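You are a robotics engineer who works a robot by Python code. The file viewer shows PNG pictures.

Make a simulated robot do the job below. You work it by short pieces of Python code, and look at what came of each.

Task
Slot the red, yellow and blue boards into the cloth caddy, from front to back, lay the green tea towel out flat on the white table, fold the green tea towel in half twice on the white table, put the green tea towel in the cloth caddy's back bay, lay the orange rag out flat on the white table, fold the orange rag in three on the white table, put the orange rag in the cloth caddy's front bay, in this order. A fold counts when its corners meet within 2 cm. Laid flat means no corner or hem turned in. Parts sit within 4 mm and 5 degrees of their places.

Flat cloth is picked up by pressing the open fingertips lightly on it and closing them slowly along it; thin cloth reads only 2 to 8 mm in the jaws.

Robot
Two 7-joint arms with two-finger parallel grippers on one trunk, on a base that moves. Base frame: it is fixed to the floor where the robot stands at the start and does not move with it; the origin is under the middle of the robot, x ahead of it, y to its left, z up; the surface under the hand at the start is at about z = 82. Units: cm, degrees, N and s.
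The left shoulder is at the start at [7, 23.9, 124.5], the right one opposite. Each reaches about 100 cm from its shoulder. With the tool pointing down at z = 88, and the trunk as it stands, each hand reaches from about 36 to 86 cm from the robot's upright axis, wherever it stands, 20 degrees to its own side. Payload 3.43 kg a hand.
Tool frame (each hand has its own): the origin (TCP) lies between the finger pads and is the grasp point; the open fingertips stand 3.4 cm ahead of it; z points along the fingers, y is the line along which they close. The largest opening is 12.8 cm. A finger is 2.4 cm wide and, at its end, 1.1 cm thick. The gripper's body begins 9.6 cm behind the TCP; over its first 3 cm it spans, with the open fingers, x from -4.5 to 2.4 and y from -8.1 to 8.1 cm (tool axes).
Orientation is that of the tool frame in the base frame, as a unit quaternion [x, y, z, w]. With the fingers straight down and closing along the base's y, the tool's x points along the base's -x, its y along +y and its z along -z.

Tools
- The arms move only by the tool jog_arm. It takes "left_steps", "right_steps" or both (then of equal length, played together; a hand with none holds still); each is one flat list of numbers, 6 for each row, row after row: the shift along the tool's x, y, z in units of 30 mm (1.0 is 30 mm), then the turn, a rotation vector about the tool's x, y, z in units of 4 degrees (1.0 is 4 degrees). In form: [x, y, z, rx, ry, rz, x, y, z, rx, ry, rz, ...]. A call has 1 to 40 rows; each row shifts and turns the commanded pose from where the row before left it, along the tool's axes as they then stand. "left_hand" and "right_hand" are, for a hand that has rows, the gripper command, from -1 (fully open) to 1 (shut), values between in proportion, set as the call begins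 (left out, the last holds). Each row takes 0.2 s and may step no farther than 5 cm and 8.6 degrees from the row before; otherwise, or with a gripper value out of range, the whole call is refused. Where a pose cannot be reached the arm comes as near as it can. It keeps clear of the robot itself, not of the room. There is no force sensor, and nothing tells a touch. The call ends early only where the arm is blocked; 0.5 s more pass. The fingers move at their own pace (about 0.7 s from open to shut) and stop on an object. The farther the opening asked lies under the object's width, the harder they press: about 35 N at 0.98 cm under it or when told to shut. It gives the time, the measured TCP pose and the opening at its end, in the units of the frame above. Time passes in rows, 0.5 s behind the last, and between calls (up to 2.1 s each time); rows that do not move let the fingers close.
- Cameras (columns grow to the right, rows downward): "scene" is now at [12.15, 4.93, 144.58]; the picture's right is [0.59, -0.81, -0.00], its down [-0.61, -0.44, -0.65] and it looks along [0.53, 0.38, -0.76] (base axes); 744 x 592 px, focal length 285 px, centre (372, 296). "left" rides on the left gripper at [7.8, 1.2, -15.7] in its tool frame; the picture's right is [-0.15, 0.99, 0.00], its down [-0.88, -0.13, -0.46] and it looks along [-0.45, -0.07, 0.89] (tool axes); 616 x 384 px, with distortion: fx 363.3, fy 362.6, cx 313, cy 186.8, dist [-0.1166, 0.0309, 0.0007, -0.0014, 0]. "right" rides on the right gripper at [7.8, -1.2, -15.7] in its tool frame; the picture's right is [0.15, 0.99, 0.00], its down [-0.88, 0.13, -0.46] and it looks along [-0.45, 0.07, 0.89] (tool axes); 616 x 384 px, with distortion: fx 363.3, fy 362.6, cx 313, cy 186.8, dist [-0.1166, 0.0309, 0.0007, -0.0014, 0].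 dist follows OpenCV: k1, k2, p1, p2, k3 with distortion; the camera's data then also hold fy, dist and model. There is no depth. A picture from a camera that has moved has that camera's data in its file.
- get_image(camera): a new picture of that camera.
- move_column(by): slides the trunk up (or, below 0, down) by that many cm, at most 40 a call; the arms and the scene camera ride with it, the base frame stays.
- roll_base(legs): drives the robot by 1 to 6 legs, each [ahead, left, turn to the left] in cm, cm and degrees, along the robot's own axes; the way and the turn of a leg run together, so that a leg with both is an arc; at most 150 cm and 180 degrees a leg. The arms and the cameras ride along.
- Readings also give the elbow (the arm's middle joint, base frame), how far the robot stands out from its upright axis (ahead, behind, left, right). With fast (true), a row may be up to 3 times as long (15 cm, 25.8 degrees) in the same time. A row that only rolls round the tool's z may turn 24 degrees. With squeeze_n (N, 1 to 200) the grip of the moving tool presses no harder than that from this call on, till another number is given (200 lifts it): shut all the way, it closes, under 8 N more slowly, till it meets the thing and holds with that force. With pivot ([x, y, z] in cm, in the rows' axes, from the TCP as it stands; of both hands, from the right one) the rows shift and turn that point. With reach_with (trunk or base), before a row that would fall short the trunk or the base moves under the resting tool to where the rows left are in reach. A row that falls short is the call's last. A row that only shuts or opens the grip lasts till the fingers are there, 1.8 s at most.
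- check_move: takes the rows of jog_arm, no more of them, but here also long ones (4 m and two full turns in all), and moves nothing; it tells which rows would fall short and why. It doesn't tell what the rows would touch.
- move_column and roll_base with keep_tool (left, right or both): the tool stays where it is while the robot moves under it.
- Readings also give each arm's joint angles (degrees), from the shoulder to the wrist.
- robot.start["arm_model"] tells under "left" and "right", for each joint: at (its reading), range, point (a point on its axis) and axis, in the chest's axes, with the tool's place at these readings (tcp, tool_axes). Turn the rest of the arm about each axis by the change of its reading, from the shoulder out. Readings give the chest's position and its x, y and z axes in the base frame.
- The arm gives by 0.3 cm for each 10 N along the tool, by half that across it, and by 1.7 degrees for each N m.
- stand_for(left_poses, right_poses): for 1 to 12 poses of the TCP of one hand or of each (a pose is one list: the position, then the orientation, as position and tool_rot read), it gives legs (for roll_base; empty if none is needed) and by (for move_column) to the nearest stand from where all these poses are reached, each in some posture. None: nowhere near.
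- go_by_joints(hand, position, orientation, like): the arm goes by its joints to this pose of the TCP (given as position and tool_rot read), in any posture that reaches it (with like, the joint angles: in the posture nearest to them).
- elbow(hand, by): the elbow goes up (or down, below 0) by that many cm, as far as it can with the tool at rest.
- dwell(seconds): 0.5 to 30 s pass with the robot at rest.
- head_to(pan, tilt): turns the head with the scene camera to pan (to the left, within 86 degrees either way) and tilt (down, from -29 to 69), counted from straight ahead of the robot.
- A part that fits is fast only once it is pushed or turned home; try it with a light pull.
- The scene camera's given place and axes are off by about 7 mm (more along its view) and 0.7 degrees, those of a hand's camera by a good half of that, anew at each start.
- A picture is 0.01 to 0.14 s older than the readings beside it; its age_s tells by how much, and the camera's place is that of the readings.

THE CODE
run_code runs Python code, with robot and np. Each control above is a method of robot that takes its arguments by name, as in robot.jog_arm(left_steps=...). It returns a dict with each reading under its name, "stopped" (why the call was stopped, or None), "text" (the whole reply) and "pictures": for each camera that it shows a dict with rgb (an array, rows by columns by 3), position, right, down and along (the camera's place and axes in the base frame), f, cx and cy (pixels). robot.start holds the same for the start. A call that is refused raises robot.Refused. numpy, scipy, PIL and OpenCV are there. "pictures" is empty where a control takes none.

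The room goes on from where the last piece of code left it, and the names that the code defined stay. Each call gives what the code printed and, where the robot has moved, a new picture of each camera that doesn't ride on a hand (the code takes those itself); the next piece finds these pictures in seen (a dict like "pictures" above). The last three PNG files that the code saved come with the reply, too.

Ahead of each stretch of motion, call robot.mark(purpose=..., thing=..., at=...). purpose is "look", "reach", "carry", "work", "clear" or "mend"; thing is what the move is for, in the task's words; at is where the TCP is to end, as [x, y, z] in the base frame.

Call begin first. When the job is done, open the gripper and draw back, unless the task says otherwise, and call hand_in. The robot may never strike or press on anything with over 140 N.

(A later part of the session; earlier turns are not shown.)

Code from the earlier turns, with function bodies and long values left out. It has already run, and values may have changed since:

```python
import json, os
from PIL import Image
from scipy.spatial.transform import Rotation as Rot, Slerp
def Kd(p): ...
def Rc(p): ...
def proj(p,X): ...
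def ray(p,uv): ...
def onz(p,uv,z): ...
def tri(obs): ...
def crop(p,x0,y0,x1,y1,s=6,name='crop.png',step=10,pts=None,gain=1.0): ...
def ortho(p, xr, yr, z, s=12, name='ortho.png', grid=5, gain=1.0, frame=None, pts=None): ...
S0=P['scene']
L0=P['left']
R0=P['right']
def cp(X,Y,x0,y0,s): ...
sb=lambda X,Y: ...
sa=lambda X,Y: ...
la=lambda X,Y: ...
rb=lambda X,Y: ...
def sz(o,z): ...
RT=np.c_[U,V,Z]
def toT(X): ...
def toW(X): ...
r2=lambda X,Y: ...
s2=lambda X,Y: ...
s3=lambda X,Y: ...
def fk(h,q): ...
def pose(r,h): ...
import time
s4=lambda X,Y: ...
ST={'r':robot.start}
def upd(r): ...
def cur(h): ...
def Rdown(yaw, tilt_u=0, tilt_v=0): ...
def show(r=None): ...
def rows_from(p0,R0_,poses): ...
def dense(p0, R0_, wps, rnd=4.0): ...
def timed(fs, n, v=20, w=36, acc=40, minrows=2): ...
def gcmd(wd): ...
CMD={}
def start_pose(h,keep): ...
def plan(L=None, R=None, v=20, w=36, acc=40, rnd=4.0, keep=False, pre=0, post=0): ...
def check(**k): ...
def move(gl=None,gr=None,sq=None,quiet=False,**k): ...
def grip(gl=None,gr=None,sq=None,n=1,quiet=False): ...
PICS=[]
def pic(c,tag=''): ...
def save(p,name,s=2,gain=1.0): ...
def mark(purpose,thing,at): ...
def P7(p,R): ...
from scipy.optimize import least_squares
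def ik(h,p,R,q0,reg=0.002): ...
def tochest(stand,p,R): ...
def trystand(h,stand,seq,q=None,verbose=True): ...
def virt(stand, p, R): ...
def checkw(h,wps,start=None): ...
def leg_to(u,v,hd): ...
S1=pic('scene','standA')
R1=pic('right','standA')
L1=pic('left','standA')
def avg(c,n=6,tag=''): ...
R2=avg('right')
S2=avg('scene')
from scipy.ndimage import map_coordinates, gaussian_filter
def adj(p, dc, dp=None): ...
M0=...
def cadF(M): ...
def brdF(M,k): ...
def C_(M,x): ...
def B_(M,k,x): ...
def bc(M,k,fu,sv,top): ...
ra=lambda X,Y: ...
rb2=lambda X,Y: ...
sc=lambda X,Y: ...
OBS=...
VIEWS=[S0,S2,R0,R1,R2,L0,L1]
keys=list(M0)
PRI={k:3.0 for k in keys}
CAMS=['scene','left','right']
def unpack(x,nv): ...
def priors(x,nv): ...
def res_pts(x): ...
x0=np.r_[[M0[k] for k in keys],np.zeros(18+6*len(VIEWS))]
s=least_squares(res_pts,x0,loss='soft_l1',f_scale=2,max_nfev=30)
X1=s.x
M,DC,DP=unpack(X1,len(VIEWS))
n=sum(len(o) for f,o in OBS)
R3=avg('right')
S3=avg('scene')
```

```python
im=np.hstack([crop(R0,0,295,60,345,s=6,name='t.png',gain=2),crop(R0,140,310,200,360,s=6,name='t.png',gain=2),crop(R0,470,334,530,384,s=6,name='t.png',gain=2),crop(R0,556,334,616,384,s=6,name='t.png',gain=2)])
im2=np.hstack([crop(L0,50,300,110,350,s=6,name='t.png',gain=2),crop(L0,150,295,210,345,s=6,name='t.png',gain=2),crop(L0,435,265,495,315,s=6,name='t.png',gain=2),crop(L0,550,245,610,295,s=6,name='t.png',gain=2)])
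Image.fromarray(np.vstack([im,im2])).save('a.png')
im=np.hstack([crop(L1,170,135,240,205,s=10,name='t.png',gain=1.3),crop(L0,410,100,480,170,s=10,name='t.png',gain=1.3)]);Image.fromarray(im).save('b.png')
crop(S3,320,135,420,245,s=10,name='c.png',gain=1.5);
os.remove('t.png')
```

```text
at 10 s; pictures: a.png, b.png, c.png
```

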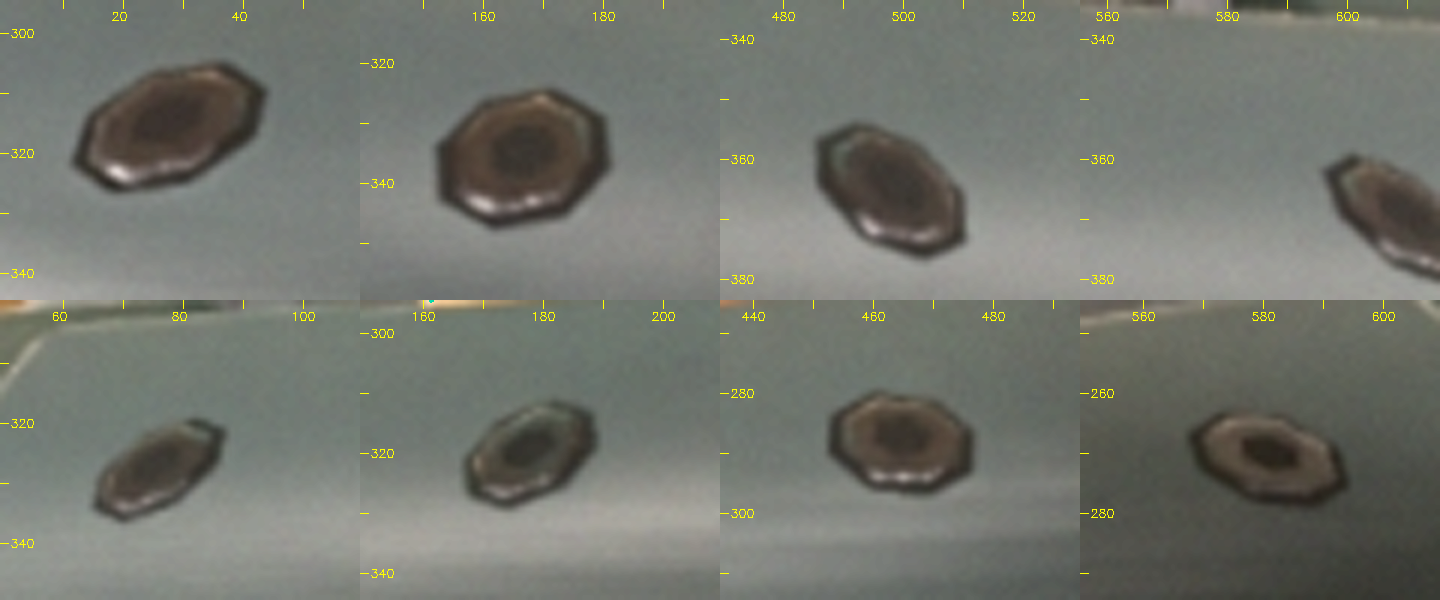

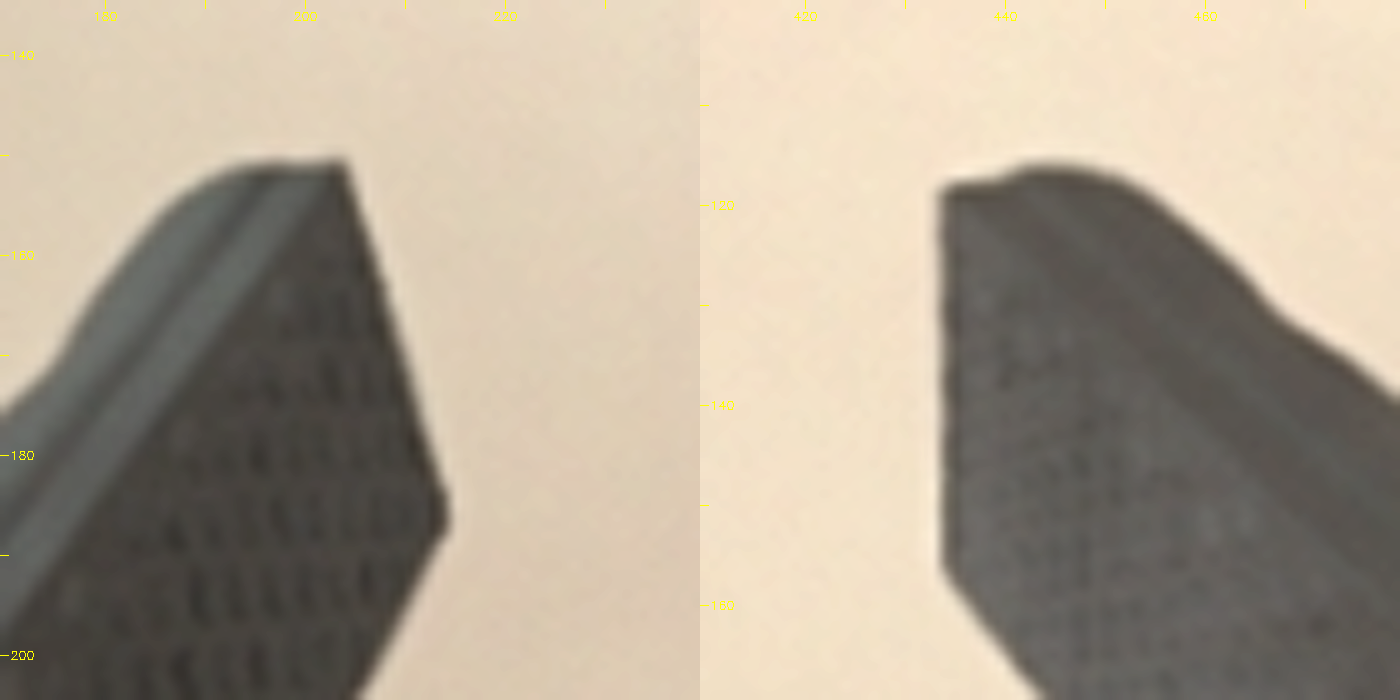

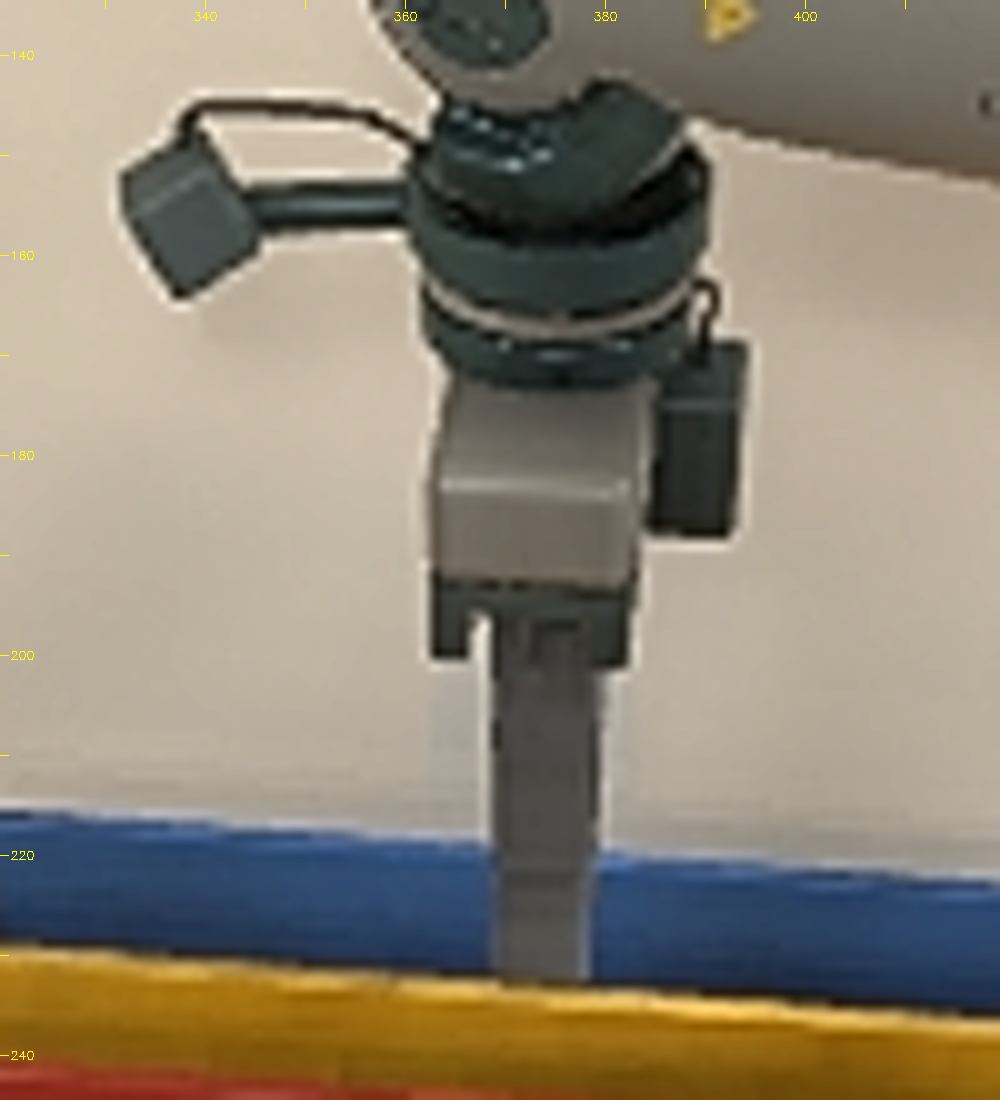

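```python
def camtool(p,h):
    a,R=pose(p['state'],h); return R.T@(p['position']-a), Rc(p)@R
for p in (R0,R1,R2,R3): a,B=camtool(p,'right'); print(a,np.degrees(Rot.from_matrix(B).as_rotvec()))
for p in (L0,L1): a,B=camtool(p,'left'); print(a,np.degrees(Rot.from_matrix(B).as_rotvec()))
for p in (S1,S2,S3): print(p['position'],p['along']*100,p['right']*100)
r=robot.get_image(camera='right'); print(r['text'])
```

```text
[  7.73  -1.35 -15.76] [ 22.3   19.19 -79.94]
[  7.7   -1.12 -15.82] [ 22.3   19.27 -79.82]
[  7.77  -1.19 -15.67] [ 22.15  19.35 -80.04]
[  7.78  -1.18 -15.55] [ 22.45  19.24 -80.01]
[  7.64   1.03 -15.66] [ 20.06  23.32 -96.37]
[  7.71   1.03 -15.72] [ 20.16  23.28 -96.44]
[ 27.42   1.66 144.15] [ 58.96  16.86 -78.99] [ 27.64 -96.11   0.11]
[ 27.43   1.81 143.96] [ 58.95  16.78 -79.01] [ 27.63 -96.11   0.21]
[ 27.47   1.83 144.23] [ 58.93  16.77 -79.03] [ 27.63 -96.11   0.21]
taken
at 10 s; pictures: none, as the robot has not moved
```

```python
MOUNT={}
for h,ps in(('right',(R0,R1,R2,R3)),('left',(L0,L1))):
    ct=[camtool(p,h) for p in ps]; MOUNT[h]=(np.array([7.8,-1.2 if h=='right' else 1.2,-15.7])*.5+.5*np.mean([c[0] for c in ct],0),Rot.from_matrix(np.array([c[1] for c in ct])).mean().as_matrix())
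def fuse(p):
    if p['cam']=='scene' or p.get('fused'): return p
    h=p['cam']; a,R=pose(p['state'],h); m,B=MOUNT[h]
    p['position']=(p['position']+a+R@m)/2
    Rm=Rot.from_matrix(np.array([Rc(p),B@R.T])).mean().as_matrix(); p['right'],p['down'],p['along']=Rm; p['fused']=True; return p
for p in (R0,R1,R2,R3,L0,L1): fuse(p)
def toolcam(h):
    p=dict(R0 if h=='right' else L0); p['position']=MOUNT[h][0]; p['right'],p['down'],p['along']=MOUNT[h][1]; return p
TC={h:toolcam(h) for h in('left','right')}
M0.update({k:float(v) for k,v in M.items()}); M0.update(zt=82.0,rt=0,yt=0,bt=0,fx=1.15,fz=3.35,fy=6.4,sx=2.2,sz=-10.3,sy1=3.2,sy2=5.3,gx=2.2,gy=6.4,gz=-9.6,
    ku0=88.0,kv0=-3.8,kv1=8.2,kz=84.3)
keys=list(M0); PRI={k:3.0 for k in keys}; PRI.update(zt=0.3,rt=1.,yt=1.,bt=1.,fx=.1,fz=.08,fy=.04,sx=.2,sz=.5,gx=.15,gy=.3,gz=.08)
def FING(M):
    f=lambda sx_,sy_:[sx_*M['fx'],sy_*M['fy'],M['fz']]; s=lambda y:[M['sx'],y,M['sz']]
    sc_=[s(-M['sy2']),s(-M['sy1']),s(M['sy1']),s(M['sy2'])]
    return [f(1,-1),f(-1,-1),f(1,1),f(-1,1)]+sc_
FOBS={'right':np.array([(195.0,122.3),(195.0,163.7),(438.2,155.5),(425.8,193.5),(28.3,314.3),(166.8,335.2),(498.7,364.8),(610.8,369.3)]),
      'left':np.array([(204.0,150.3),(214.8,187.0),(433.6,118.2),(433.9,156.7),(76.2,327.5),(178,319.7),(464.8,287.7),(581.2,270)])}
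def gpt(p,h,x): a,R=pose(p['state'],h); return a+R@np.array(x)
GOBS=[(S0,'left',(1,-1),(281.9,194.9)),(S0,'left',(-1,-1),(301.6,184.2)),(S0,'left',(1,1),(230.9,171.6)),(S3,'right',(1,-1),(362.6,200.4)),(S3,'right',(-1,-1),(382.4,201.2))]
def boxes(M):
    R,t=cadF(M); B=[]
    B.append((R,t,[M['e0'],-M['b'],M['zt']],[M['e1'],M['b'],M['zf']]))
    us=[M['e0'],-M['w']/2,M['w']/2,M['s2']-M['w']/2,M['s2']+M['w']/2,M['s3']-M['w']/2,M['s3']+M['w']/2,M['e1']]
    for s_ in(1,-1):
        B.append((R,t,[M['e0'],min(s_*M['b'],s_*M['c']),M['zt']],[M['e1'],max(s_*M['b'],s_*M['c']),M['zw']]))
        for i in range(4): B.append((R,t,[us[2*i],min(s_*M['a'],s_*M['b']),M['zf']],[us[2*i+1],max(s_*M['a'],s_*M['b']),M['zg']]))
    for k in 'ryb':
        Rb,tb=brdF(M,k); B.append((Rb,tb,[-M['t']/2,-M['L']/2,0],[M['t']/2,M['L']/2,M[k+'z']-M['zb']]))
    B.append((RT,np.zeros(3),[M['ku0'],M['kv0'],M['zt']],[M['ku0']+11.5,M['kv1'],M['kz']]))
    return B
def gripboxes(st):
    B=[]
    for h in('left','right'):
        a,R=pose(st,h); w=st[h+'_grip_width']/2
        B+=[(R,a,[-1.6,w-.3,-10],[1.6,w+2.1,3.8]),(R,a,[-1.6,-w-2.1,-10],[1.6,-w+.3,3.8]),(R,a,[-4.8,-7,-14.5],[2.6,7,-9.3])]
    return B
def visible(o,X,B,eps=.06):
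    vis=np.ones(len(X),bool)
    for R,t,lo,hi in B:
        lo=np.array(lo)+eps;hi=np.array(hi)-eps; oo=(o-t)@R; d=(X-o)@R; d[np.abs(d)<1e-9]=1e-9
        t0=(lo-oo)/d;t1=(hi-oo)/d; tn=np.minimum(t0,t1).max(1); tf=np.maximum(t0,t1).min(1)
        vis&=~((tn<tf)&(tf>0)&(tn<1))
    return vis
def cad_edges(M):
    E={}
    for i,s_ in enumerate((0,M['s2'],M['s3'])):
        for g in(-1,1):
            E['strip%d%+d'%(i,g)]=C_(M,[[s_+g*M['wd']/2,-M['a']+.5,M['zf']],[s_+g*M['wd']/2,M['a']-.5,M['zf']]])
    E['back']=C_(M,[[M['e1'],-M['a']+.5,M['zf']],[M['e1'],M['a']-.5,M['zf']]])
    for g in(-1,1):
        E['wall%+d'%g]=C_(M,[[M['e0']+.5,g*M['c'],M['zw']],[M['e1']-.5,g*M['c'],M['zw']]])
        E['wallb%+d'%g]=C_(M,[[M['e0']+.5,g*M['c'],M['zt']],[M['e1']-.5,g*M['c'],M['zt']]])
        E['labv%+d'%g]=C_(M,[[M['lu0']+.4,g*M['lv'],M['zf']],[M['lu1']-.4,g*M['lv'],M['zf']]])
    for k in('lu0','lu1'): E[k]=C_(M,[[M[k],-M['lv']+.4,M['zf']],[M[k],M['lv']-.4,M['zf']]])
    return E
def edges(M):
    E=cad_edges(M)
    for k in 'ryb':
        H=M[k+'z']-M['zb'];t=M['t']/2;l=M['L']/2
        for g in(-1,1):
            E[k+'top%+d'%g]=B_(M,k,[[g*t,-l+.4,H],[g*t,l-.4,H]])
            E[k+'end%+d'%g]=B_(M,k,[[-t,g*l,.4],[-t,g*l,H-.4]])
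    return E
def find_edge(p,q,Xs,dirs,rad=2.0,ming=6):
    uv=proj(q,Xs); tv=proj(q,Xs+dirs*.05)-uv; tv/=np.linalg.norm(tv,axis=1,keepdims=True)+1e-12; nv=np.c_[-tv[:,1],tv[:,0]]
    if 'lin' not in p: p['lin']=p['rgb'].astype(float)
    im=p['lin']; Hh,Ww=im.shape[:2]; ts=np.arange(-rad-.75,rad+.76,.25)
    pr=0
    for a in(-1,0,1):
        S=uv[:,None,:]+ts[None,:,None]*nv[:,None,:]+a*tv[:,None,:]
        pr=pr+np.stack([map_coordinates(im[...,c],[S[...,1],S[...,0]],order=3,mode='nearest',prefilter=False) for c in range(3)],-1)/3
    g=np.linalg.norm(pr[:,4:]-pr[:,:-4],axis=2); tg=ts[2:-2]; i=g.argmax(1); ok=(i>0)&(i<len(tg)-1)
    i=np.clip(i,1,len(tg)-2); n=np.arange(len(uv)); a,b,c=g[n,i-1],g[n,i],g[n,i+1]
    off=tg[i]+.25*.5*(a-c)/np.minimum(a-2*b+c,-1e-6)
    ok&=(b>ming)&(uv[:,0]>3)&(uv[:,0]<Ww-4)&(uv[:,1]>3)&(uv[:,1]<Hh-4)
    return uv+off[:,None]*nv,nv,ok
def collect(M,A,views,rad=2.0,efun=edges,extra=None):
    E=efun(M);B=boxes(M) if extra is None else extra;out=[]
    for i,p in enumerate(views):
        q=A[i];BB=B+gripboxes(p['state']); o=q['position']
        for k,(a,b) in E.items():
            oc=toT(o)
            if k.startswith('wallb') and (oc[1]-M['cv'])*int(k[5:])<M['c']+3: continue
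            if k[:5] in('wall+','wall-') and (oc[1]-M['cv'])*int(k[4:])>M['c']-3: continue
            if k[1:]=='top-1' and oc[0]<80 and p['cam']=='scene': continue
            if k[1:4]=='end' and oc[0]>80: continue
            if p['cam']=='scene' and k in('strip2-1','strip2+1'): rr=1.2
            else: rr=rad
            n=max(3,int(np.linalg.norm(b-a)/1.0)); s=(np.arange(n)+.5)/n; Xs=a+s[:,None]*(b-a); d=(b-a)/np.linalg.norm(b-a)
            c=(Xs-o)@Rc(q).T; v=visible(o,Xs,BB)&(c[:,2]>0.6*np.linalg.norm(c,axis=1))
            if p.get('mask') is not None: v&=p['mask'](proj(q,Xs))
            if v.sum()<2: continue
            uv,nv,ok=find_edge(p,q,Xs[v],d,rr)
            if ok.sum()>=2: out.append((i,k,s[v][ok],uv[ok],nv[ok]))
    return out
R0['mask']=lambda uv:~((uv[:,0]<470)&(uv[:,1]>245))&(uv[:,1]<290+uv[:,0]*.07)
S3['mask']=lambda uv:uv[:,0]<460
VIEWS=[S0,S2,R0,R1,R2,R3,L0,L1,S3]
r3=lambda X,Y:(R3,(X/2.4-.5,Y/2.4-.5))
OBS2=OBS+[(lambda M:bc(M,'r',0,-1,1),[r3(695,746)]),(lambda M:C_(M,[M['s2'],-M['a'],M['zf']]),[r3(27,590)])]
def res_all(x,EO):
    M,DC,DP=unpack(x,len(VIEWS)); DP=DP.copy(); DP[8]=DP[1]+DP[8]*0.3
    A=[adj(p,DC[p['cam']],DP[i]) for i,p in enumerate(VIEWS)]; AI={id(p):A[i] for i,p in enumerate(VIEWS)}; r=[]
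    for f,ob in OBS2:
        X=f(M)
        for p,uv in ob: r.append((proj(AI[id(p)],X)[0]-uv)/0.6)
    F=np.array(FING(M))
    for h in('left','right'): r.append(((proj(adj(TC[h],DC[h]),F)-FOBS[h])/0.7).ravel())
    for p,h,(a,b),uv in GOBS: r.append((proj(AI[id(p)],gpt(p,h,[a*M['gx'],b*M['gy'],M['gz']]))[0]-uv)/1.0)
    E=edges(M)
    for i,k,s,uv,nv in EO:
        a,b=E[k]; r.append(((proj(A[i],a+s[:,None]*(b-a))-uv)*nv).sum(1)/(0.15*np.sqrt(max(len(s),4)/2)))
    return np.r_[np.concatenate(r),priors(x,len(VIEWS))]
x=np.r_[[M0[k] for k in keys],np.concatenate([DC[c] for c in CAMS]),np.zeros(6*len(VIEWS))]
t0=time.time()
s=least_squares(res_all,x,args=([],),loss='soft_l1',f_scale=2,max_nfev=12); x=s.x
M,DC,DP=unpack(x,len(VIEWS)); print({k:round(float(v),2) for k,v in M.items()}); print(DC); print(DP); print(time.time()-t0,s.cost)
F=np.array(FING(M))
for h in('left','right'): print((proj(adj(TC[h],DC[h]),F)-FOBS[h]).T)
```

```text
{'cu': 44.85, 'cv': 2.21, 'psi': -0.0, 'zt': 82.07, 'zf': 82.85, 'zg': 86.11, 'zw': 86.24, 'a': 18.04, 'b': 18.66, 'c': 19.37, 's2': 15.96, 's3': 39.95, 'w': 0.92, 'wd': 0.74, 'e0': -1.5, 'e1': 41.44, 'lu0': 6.69, 'lu1': 9.28, 'lv': 5.03, 'L': 37.15, 't': 0.79, 'zb': 82.76, 'ru': 90.35, 'rv': 2.21, 'rp': -0.05, 'rz': 86.05, 'rt': -0.02, 'yu': 93.73, 'yv': 2.2, 'yp': -0.12, 'yz': 87.56, 'yt': 0.0, 'bu': 97.22, 'bv': 2.18, 'bp': 0.28, 'bz': 90.06, 'bt': 0.0, 'fx': 1.17, 'fz': 3.27, 'fy': 6.47, 'sx': 2.3, 'sz': -10.57, 'sy1': 2.94, 'sy2': 5.36, 'gx': 2.21, 'gy': 6.46, 'gz': -9.59, 'ku0': 88.0, 'kv0': -3.8, 'kv1': 8.2, 'kz': 84.3}
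{'scene': array([-0.01,  0.23, -1.08, -0.42,  0.64,  0.12]), 'left': array([-0.42,  0.21, -0.07,  0.07,  0.14,  0.07]), 'right': array([-0.05, -0.25,  1.08, -0.27, -0.21,  0.12])}
[[ 0.02 -0.01  0.01 -0.02  0.03  0.03]
 [-0.02  0.01 -0.01 -0.   -0.   -0.02]
 [-0.02 -0.    0.02 -0.   -0.05 -0.03]
 [-0.01  0.01  0.01 -0.04 -0.03 -0.01]
 [ 0.02  0.02 -0.03 -0.04  0.04 -0.03]
 [-0.05  0.01 -0.04 -0.02 -0.09  0.06]
 [ 0.01  0.   -0.01  0.01  0.03 -0.03]
 [ 0.    0.   -0.    0.   -0.    0.  ]
 [-0.   -0.   -0.    0.   -0.   -0.  ]]
17.492261171340942 35.70233914520072
[[ 0.2   0.26 -0.02 -0.1  -0.17  0.05  0.13 -0.14]
 [ 0.09 -0.27 -0.2   0.4  -0.03  0.02 -0.09  0.14]]
[[ 0.46  0.37  0.04  0.38 -0.43  0.22  0.14 -0.43]
 [-0.1  -0.25  0.14  0.05  0.44 -0.2  -0.36  0.12]]
at 10 s; pictures: none, as the robot has not moved
```

```python
def getA(x):
    M,DC,DP=unpack(x,len(VIEWS)); DP=DP.copy(); DP[8]=DP[1]+DP[8]*0.3
    return M,DC,[adj(p,DC[p['cam']],DP[i]) for i,p in enumerate(VIEWS)]
for it in range(2):
    M,DC,A=getA(x); EO=collect(M,A,VIEWS,rad=2.0 if it==0 else 1.5)
    s=least_squares(res_all,x,args=(EO,),loss='soft_l1',f_scale=1,max_nfev=8); x=s.x
M,DC,A=getA(x); print({k:round(float(v),2) for k,v in M.items()}); print(DC); print(unpack(x,len(VIEWS))[2]); print(s.cost)
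cov=np.linalg.inv(s.jac.T@s.jac); print({k:round(float(np.sqrt(cov[i,i])),2) for i,k in enumerate(keys)})
E=edges(M)
for i in range(len(VIEWS)):
    print(i,' '.join('%s:%.2f/%.2f'%(k,np.median(e),np.std(e)) for j,k,s_,uv,nv in EO if j==i for e in [((proj(A[i],E[k][0]+s_[:,None]*(E[k][1]-E[k][0]))-uv)*nv).sum(1)]))
XB=x.copy()
def overlay(p,q,segs,x0,y0,x1,y1,s=4,name='a.png',gain=1.2,col=(0,255,255)):
    im=crop(p,x0,y0,x1,y1,s=s,name=name,gain=gain)
    for a,b in segs:
        uv=proj(q,np.linspace(a,b,40)); 
        for u,v in uv:
            X,Y=int((u-x0+.5)*s),int((v-y0+.5)*s)
            if 0<=X<im.shape[1] and 0<=Y<im.shape[0]: im[Y:Y+2,X:X+2]=col
    Image.fromarray(im).save(name)
overlay(R3,A[5],list(E.values()),220,0,520,330,s=4,name='a.png')
```

```text
{'cu': 44.89, 'cv': 2.15, 'psi': -0.07, 'zt': 81.86, 'zf': 82.6, 'zg': 85.91, 'zw': 86.1, 'a': 18.06, 'b': 18.68, 'c': 19.41, 's2': 16.02, 's3': 40.06, 'w': 0.92, 'wd': 0.76, 'e0': -1.5, 'e1': 41.54, 'lu0': 6.71, 'lu1': 9.33, 'lv': 5.02, 'L': 37.27, 't': 0.82, 'zb': 82.5, 'ru': 90.58, 'rv': 2.07, 'rp': -0.01, 'rz': 85.83, 'rt': -1.05, 'yu': 93.96, 'yv': 2.06, 'yp': 0.01, 'yz': 87.31, 'yt': 0.05, 'bu': 97.41, 'bv': 2.08, 'bp': 0.03, 'bz': 89.72, 'bt': 0.23, 'fx': 1.17, 'fz': 3.33, 'fy': 6.43, 'sx': 2.41, 'sz': -10.51, 'sy1': 2.87, 'sy2': 5.23, 'gx': 2.19, 'gy': 6.46, 'gz': -9.6, 'ku0': 88.0, 'kv0': -3.8, 'kv1': 8.2, 'kz': 84.3}
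{'scene': array([-0.02,  0.  , -1.1 , -0.61,  0.71,  0.17]), 'left': array([-0.44,  0.13,  0.1 , -0.04,  0.19,  0.08]), 'right': array([-0.02, -0.31,  1.23, -0.37, -0.28,  0.07])}
[[ 0.01  0.01 -0.   -0.02  0.01  0.02]
 [-0.01 -0.01 -0.   -0.01  0.02 -0.01]
 [-0.04 -0.02  0.01  0.04 -0.08 -0.  ]
 [ 0.1  -0.09  0.01 -0.02 -0.1  -0.1 ]
 [ 0.02  0.06  0.06 -0.05 -0.05  0.01]
 [ 0.   -0.   -0.06 -0.01  0.15 -0.09]
 [ 0.03 -0.02 -0.04 -0.02  0.    0.01]
 [-0.04  0.02  0.    0.04 -0.01 -0.03]
 [ 0.   -0.   -0.01  0.01  0.   -0.01]]
268.9093006622681
{'cu': 0.06, 'cv': 0.06, 'psi': 0.06, 'zt': 0.12, 'zf': 0.11, 'zg': 0.12, 'zw': 0.12, 'a': 0.03, 'b': 0.06, 'c': 0.03, 's2': 0.02, 's3': 0.05, 'w': 0.06, 'wd': 0.01, 'e0': 0.04, 'e1': 0.05, 'lu0': 0.01, 'lu1': 0.02, 'lv': 0.01, 'L': 0.05, 't': 0.01, 'zb': 0.14, 'ru': 0.08, 'rv': 0.06, 'rp': 0.07, 'rz': 0.11, 'rt': 0.53, 'yu': 0.09, 'yv': 0.06, 'yp': 0.07, 'yz': 0.12, 'yt': 0.4, 'bu': 0.1, 'bv': 0.06, 'bp': 0.08, 'bz': 0.12, 'bt': 0.48, 'fx': 0.02, 'fz': 0.08, 'fy': 0.04, 'sx': 0.1, 'sz': 0.12, 'sy1': 0.06, 'sy2': 0.1, 'gx': 0.09, 'gy': 0.13, 'gz': 0.07, 'ku0': 3.0, 'kv0': 3.0, 'kv1': 3.0, 'kz': 3.0}
0 strip0-1:-0.02/0.11 strip0+1:0.07/0.09 strip1-1:-0.05/0.05 strip1+1:0.08/0.07 strip2-1:0.05/0.05 strip2+1:-0.08/0.05 back:0.04/0.04 wall-1:-0.12/0.14 labv-1:0.16/0.02 wall+1:-0.22/0.81 labv+1:0.10/0.09 lu0:-0.13/0.59 lu1:0.01/0.03 rend-1:-0.12/0.65 rtop+1:0.51/0.80 rend+1:0.18/0.43 yend-1:0.07/0.02 ytop+1:-0.20/0.10 yend+1:-0.01/0.22 bend-1:0.18/0.10 btop+1:-0.09/0.08 bend+1:-0.08/0.10
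1 strip0-1:0.09/0.13 strip0+1:-0.00/0.10 strip1-1:0.01/0.13 strip1+1:0.00/0.15 strip2-1:-0.02/0.10 strip2+1:-0.00/0.10 back:0.06/0.16 wall-1:-0.13/0.14 labv-1:0.15/0.09 wall+1:-0.07/0.13 labv+1:0.02/0.07 lu0:-0.01/0.16 lu1:0.04/0.14 rend-1:0.06/0.04 rtop+1:0.06/0.31 rend+1:0.03/0.05 yend-1:-0.03/0.00 ytop+1:-0.10/0.18 yend+1:0.09/0.70 bend-1:0.22/0.05 btop+1:-0.09/0.19 bend+1:-0.19/0.08
2 strip0-1:-0.07/0.11 strip0+1:0.01/0.09 strip1-1:-0.08/0.13 strip1+1:0.07/0.11 strip2-1:-0.09/0.01 strip2+1:0.07/0.04 wallb-1:-0.06/0.11 labv-1:0.03/0.06 lu0:0.03/0.05 lu1:0.09/0.11
3 strip1-1:-0.05/0.04 strip1+1:0.02/0.04 strip2-1:-0.13/0.07 strip2+1:0.07/0.10 back:-0.06/0.09 wallb-1:0.12/0.10 wall+1:-0.01/0.14 labv+1:0.11/0.01 lu0:0.01/0.02 lu1:-0.03/0.03 rtop-1:0.00/0.10 rend-1:-0.03/0.14 rtop+1:-0.17/0.10 ytop-1:0.24/0.10 yend-1:-0.86/0.05 ytop+1:-0.14/0.13 yend+1:0.11/0.10 btop-1:0.15/0.11 bend-1:-0.55/0.89 btop+1:0.06/0.11 bend+1:0.10/0.04
4 strip2-1:0.01/0.11 strip2+1:0.08/0.10 back:0.07/0.05 wall-1:-0.05/0.14 wall+1:0.02/0.09 rtop-1:-0.01/0.09 rend-1:0.05/0.02 rtop+1:-0.21/0.09 rend+1:-0.09/0.09 ytop-1:0.20/0.15 yend-1:-0.05/0.01 ytop+1:-0.09/0.08 yend+1:0.05/0.10 btop-1:0.00/0.15 btop+1:-0.01/0.06 bend+1:-0.06/0.02
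5 strip1+1:-0.00/0.09 strip2-1:0.19/0.12 strip2+1:-0.17/0.05 back:-0.04/0.10 rtop-1:0.69/0.37 rtop+1:-0.17/0.23 ytop-1:-0.35/0.13 ytop+1:0.16/0.10 btop-1:-0.24/0.06 btop+1:0.23/0.08
6 strip0-1:0.04/0.06 strip0+1:-0.12/0.09 strip1-1:0.00/0.05 strip1+1:0.02/0.06 wall-1:0.04/0.03 labv-1:-0.04/0.02 wallb+1:0.05/0.10 labv+1:0.01/0.05 lu0:0.06/0.06 lu1:-0.03/0.06
7 strip0-1:0.01/0.14 strip0+1:0.01/0.05 strip1-1:0.03/0.07 strip1+1:0.02/0.08 strip2-1:-0.13/0.06 strip2+1:0.12/0.03 back:-0.04/0.01 wallb+1:0.01/0.12
8 strip0-1:0.13/0.14 strip0+1:-0.02/0.10 strip1-1:0.00/0.13 strip1+1:0.00/0.14 strip2-1:-0.02/0.11 strip2+1:-0.02/0.10 back:0.06/0.15 wall-1:-0.12/0.15 labv-1:0.14/0.11 wall+1:-0.03/0.19 labv+1:-0.00/0.03 lu0:-0.08/0.19 lu1:-0.02/0.14 rend-1:0.01/0.03 rtop+1:0.13/0.33 rend+1:-0.08/0.14 yend-1:0.04/0.07 ytop+1:-0.09/0.22 yend+1:0.13/0.02 bend-1:0.19/0.08 btop+1:-0.09/0.18 bend+1:-0.17/0.07
at 10 s; pictures: a.png
```

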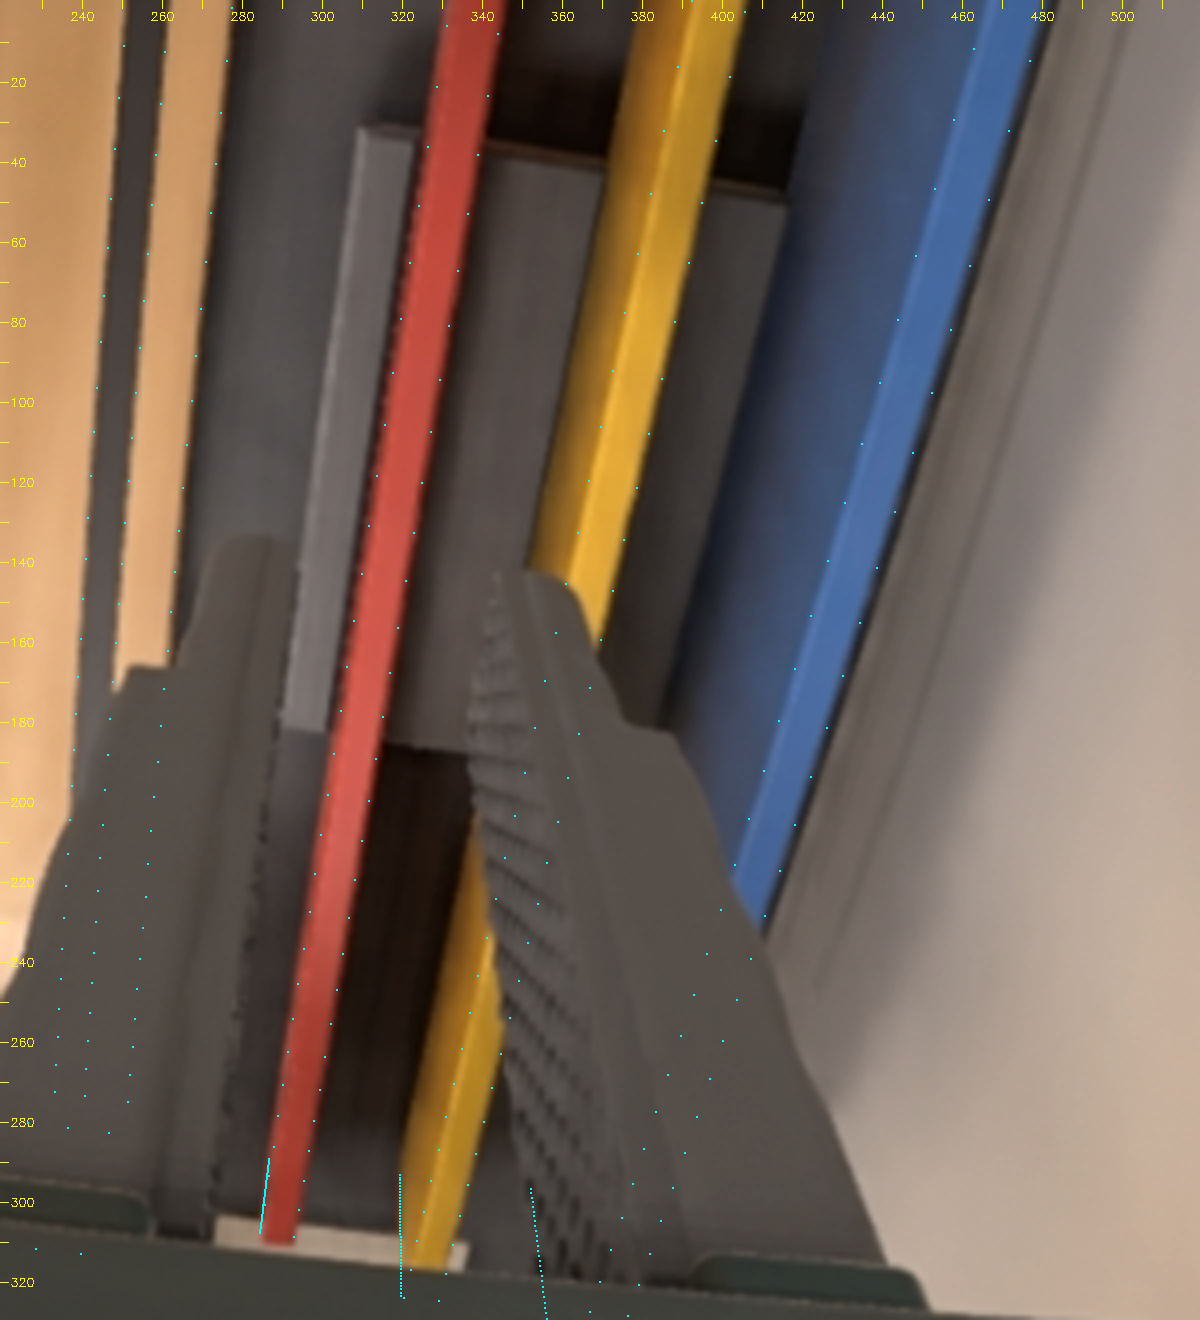

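```python
CT={h:adj(TC[h],DC[h]) for h in('left','right')}
def tool_from_cam(q,h):
    R=Rc(q).T@Rc(CT[h]); return q['position']-R@CT[h]['position'],R
def eul(R): return Rot.from_matrix(RT.T@R@np.diag([-1.,1,-1])).as_euler('zxy',degrees=True)
for i in (2,3,4,5):
    a,R=tool_from_cam(A[i],'right'); print(toT(a),eul(R))
print('rack',[ (toT(tri(o)[0]),tri(o)[1]) for o in ([(A[5],(309.5,31.5)),(A[1],cp(634,314,250,200,6)),(A[3],(829/2-.5,462/2-.5))],[(A[5],(290.3,181.3)),(A[1],cp(869,328,250,200,6)),(A[3],(705/2-.5,400/2-.5))])])
for z in (84,84.3,84.6): print(toT(onz(A[5],[(309.5,31.5),(290.3,181.3),(322.5,33.5),(341,36.5)],z)))
crop(R1,235,150,490,335,s=5,name='a.png',gain=1.5)
crop(S1,300,195,460,270,s=9,name='b.png',gain=1.5);
print('table back',toT(onz(A[4],[cp(300,1186,95,150,9),cp(600,1168,430,125,8),cp(600,1108,430,125,8)],82)))
```

```text
[ 44.17 -43.17 118.08] [-9.83 -0.05  0.06]
[ 74.69 -19.18 118.08] [22.2  -0.13  0.01]
[ 77.08   4.04 103.93] [-11.97   0.05   0.19]
[90.3   2.51 96.27] [-89.76  -0.25   0.11]
rack [(array([88.96,  7.98, 83.59]), [0.13, 0.19, 0.22]), (array([89.16, -3.98, 83.63]), [0.2, 0.25, 0.21])]
[[88.98  8.14 84.  ]
 [89.07 -3.59 84.  ]
 [89.89  8.15 84.  ]
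 [91.19  8.15 84.  ]]
[[88.98  8.17 84.3 ]
 [89.07 -3.44 84.3 ]
 [89.88  8.17 84.3 ]
 [91.17  8.17 84.3 ]]
[[88.98  8.19 84.6 ]
 [89.07 -3.29 84.6 ]
 [89.87  8.19 84.6 ]
 [91.14  8.19 84.6 ]]
table back [[101.12 -22.99  82.  ]
 [102.46  27.81  82.  ]
 [101.16  27.54  82.  ]]
at 10 s; pictures: a.png, b.png
```

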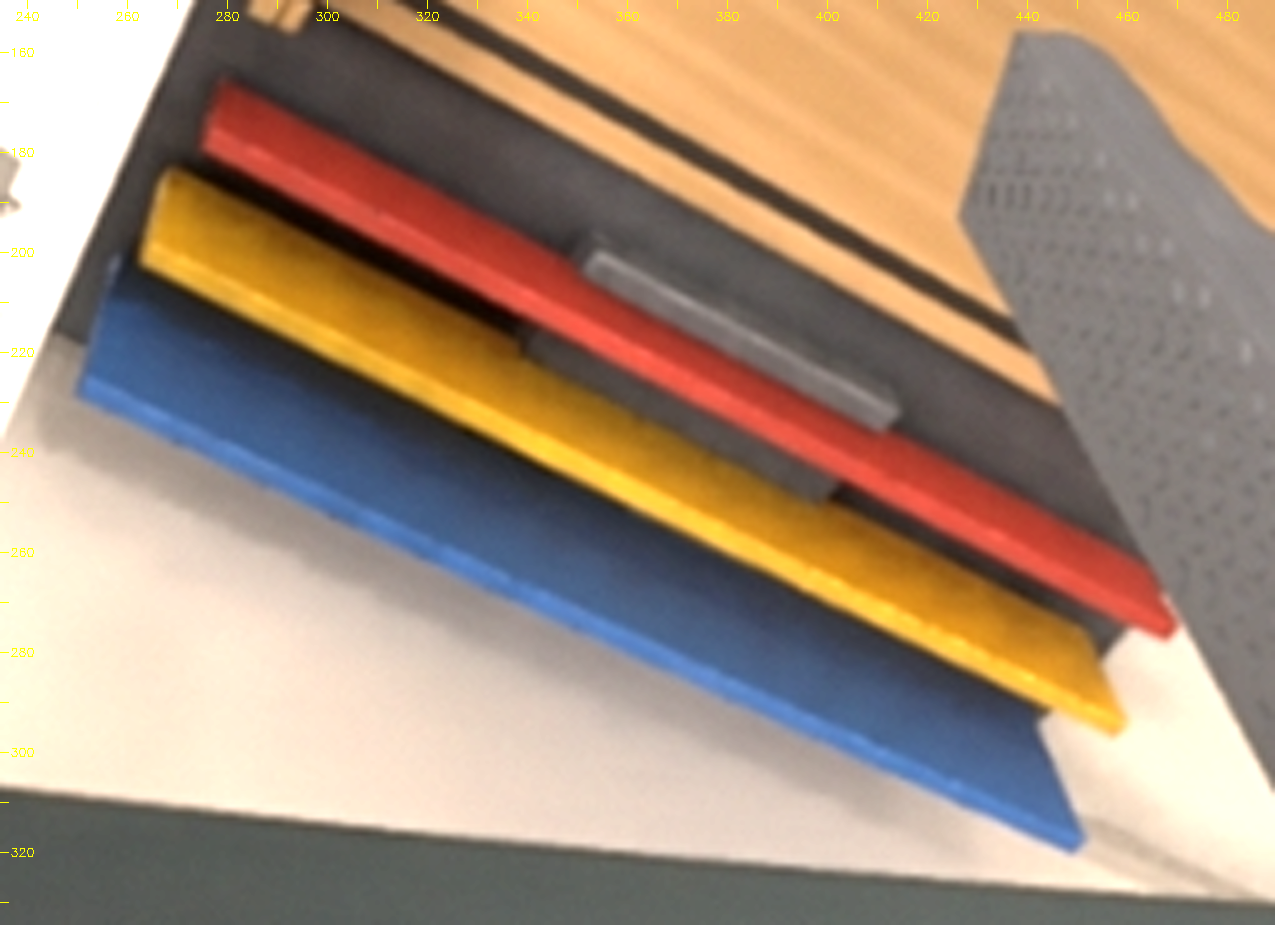

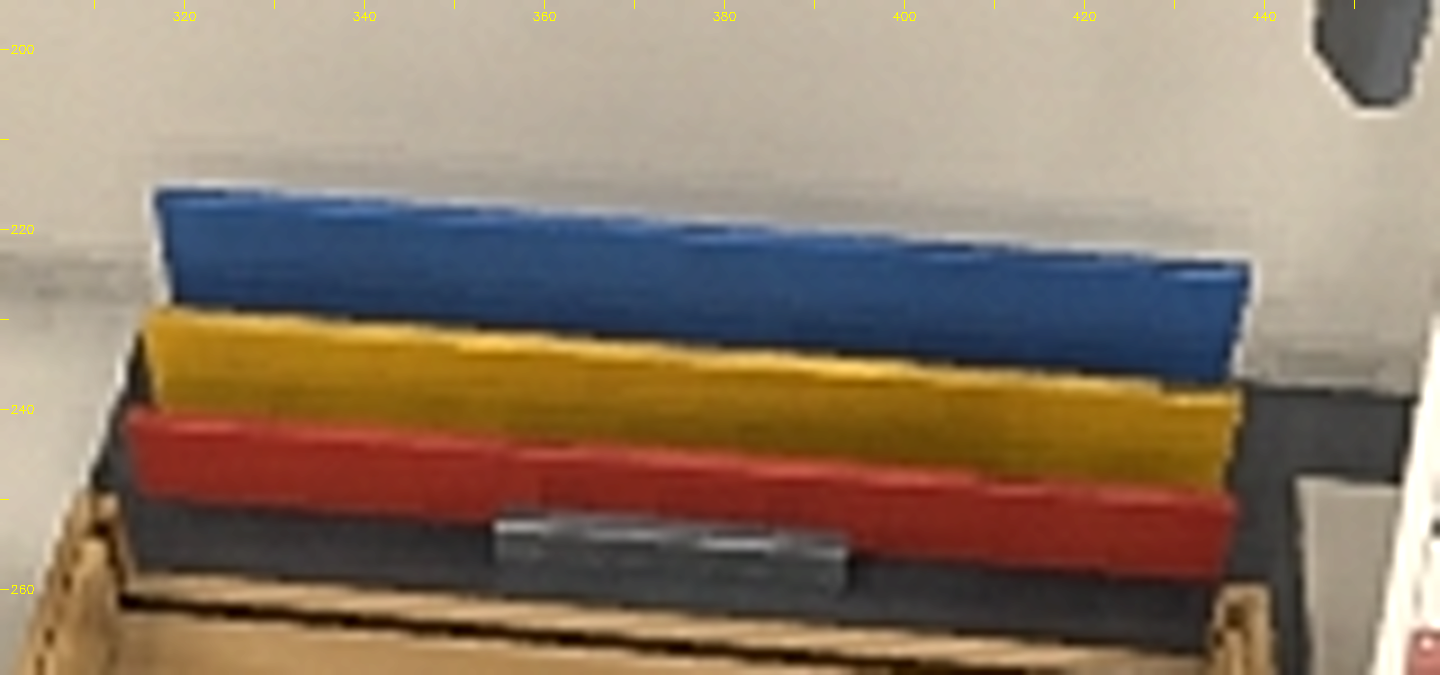

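```python
def rebase(h,p,yaw,tu=0,tv=0): CMD[h]=(toW(p),Rdown(yaw,tu,tv))
rebase('right',[90.3,2.5,96.2],-89.8,-0.15,0.12)
mark('reach','red board',[90.55,2.08,87.4])
move(R=[([90.55,2.08,91.5],Rdown(-90.04)),([90.55,2.08,87.4],Rdown(-90.04))],gr=1.9,keep=True,v=12,acc=20,rnd=1.5)
R4=avg('right',3); fuse(R4)
grip(gr=0)
R5=avg('right',3); fuse(R5)
Image.fromarray(np.hstack([crop(R4,200,0,460,330,s=3,name='a.png',gain=1.3),crop(R5,200,0,460,330,s=3,name='a.png',gain=1.3)])).save('a.png')
```

```text
left T [ 33.3   52.34 111.46] yaw,tu,tv [22.35 -0.24  0.09] grip 12.78 q [-6.1, 102.6, 15.7, 127.2, 105.6, -89.7, 39.6] elb [ -0.05  58.91 134.36]
right T [90.32  1.92 87.35] yaw,tu,tv [-90.04   0.07  -0.09] grip 1.85 q [80.3, 27.7, -93.4, 68.2, -95.3, 79.1, -26.4] elb [ 72.13 -26.51 117.64]
t 11.6 base T [14.57 -5.81] 22.6 chest [ 14.68  -5.63 124.62] stopped None
left T [ 33.3   52.34 111.46] yaw,tu,tv [22.35 -0.24  0.09] grip 12.78 q [-6.1, 102.6, 15.7, 127.2, 105.6, -89.7, 39.6] elb [ -0.05  58.91 134.36]
right T [90.32  1.93 87.33] yaw,tu,tv [-90.04   0.07  -0.09] grip 0.68 q [80.2, 27.6, -93.4, 68.1, -95.3, 79.1, -26.4] elb [ 72.13 -26.51 117.64]
t 12.2 base T [14.57 -5.81] 22.6 chest [ 14.68  -5.63 124.62] stopped None
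at 12 s; pictures: scene, a.png
```

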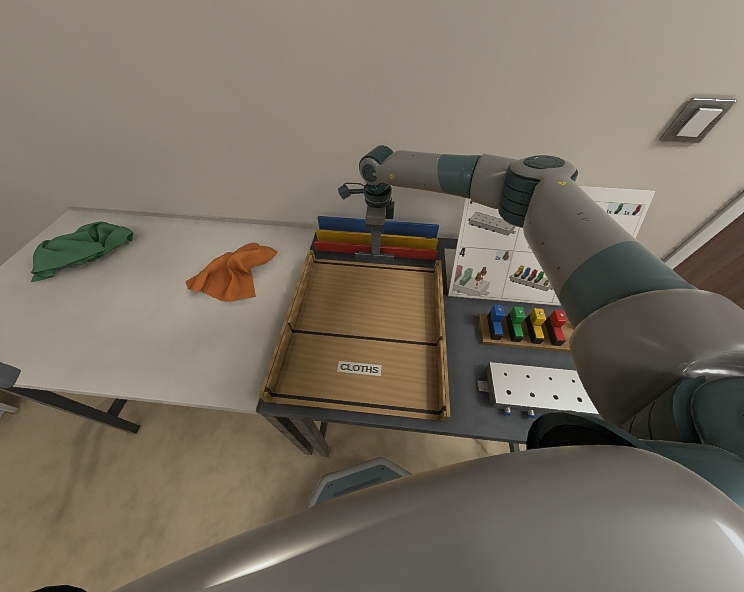

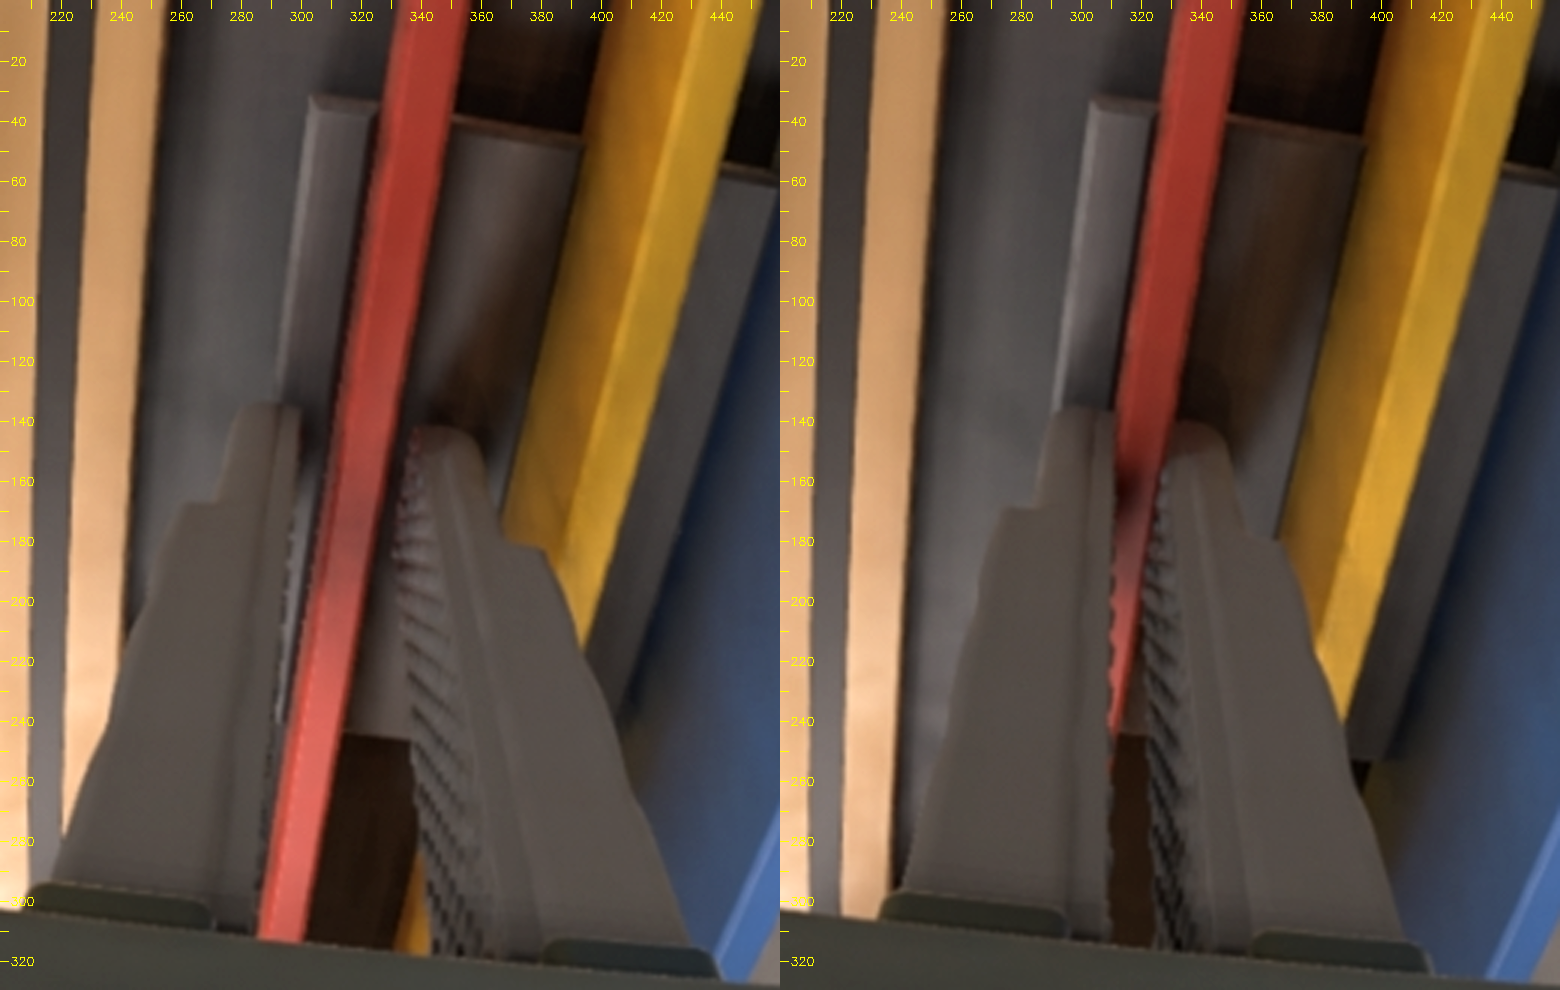

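```python
mark('carry','red board',[44.9,2.15,91.7])
Rr=Rdown(-90.06)
W=[([90.55,2.08,94.3],Rr),([44.9,2.15,94.3],Rr),([44.9,2.15,91.7],Rr)]
c=check(R=W,keep=True,rnd=3.5)
if 'every row' in c['text']:
    move(R=W,keep=True,rnd=3.5,v=20,acc=30)
    R6=fuse(avg('right',4));S6=avg('scene',4)
    save(R6,'a.png',2.2,1.2); crop(S6,245,350,465,430,s=7,name='b.png',gain=1.4)
```

```text
16 rows: every row is in reach
left T [ 33.27  52.34 111.46] yaw,tu,tv [22.35 -0.24  0.09] grip 12.78 q [-6.5, 102.9, 15.8, 127.1, 105.6, -89.4, 39.6] elb [  0.2   58.59 134.54]
right T [44.65  2.09 91.57] yaw,tu,tv [-90.04  -0.09  -0.07] grip 0.68 q [78.1, 16.6, -99.3, 142.1, -107.3, 91.5, 58.4] elb [ 71.17 -18.31 115.22]
t 16.1 base T [14.57 -5.81] 22.6 chest [ 14.66  -5.61 124.63] stopped None
at 16 s; pictures: scene, a.png, b.png
```

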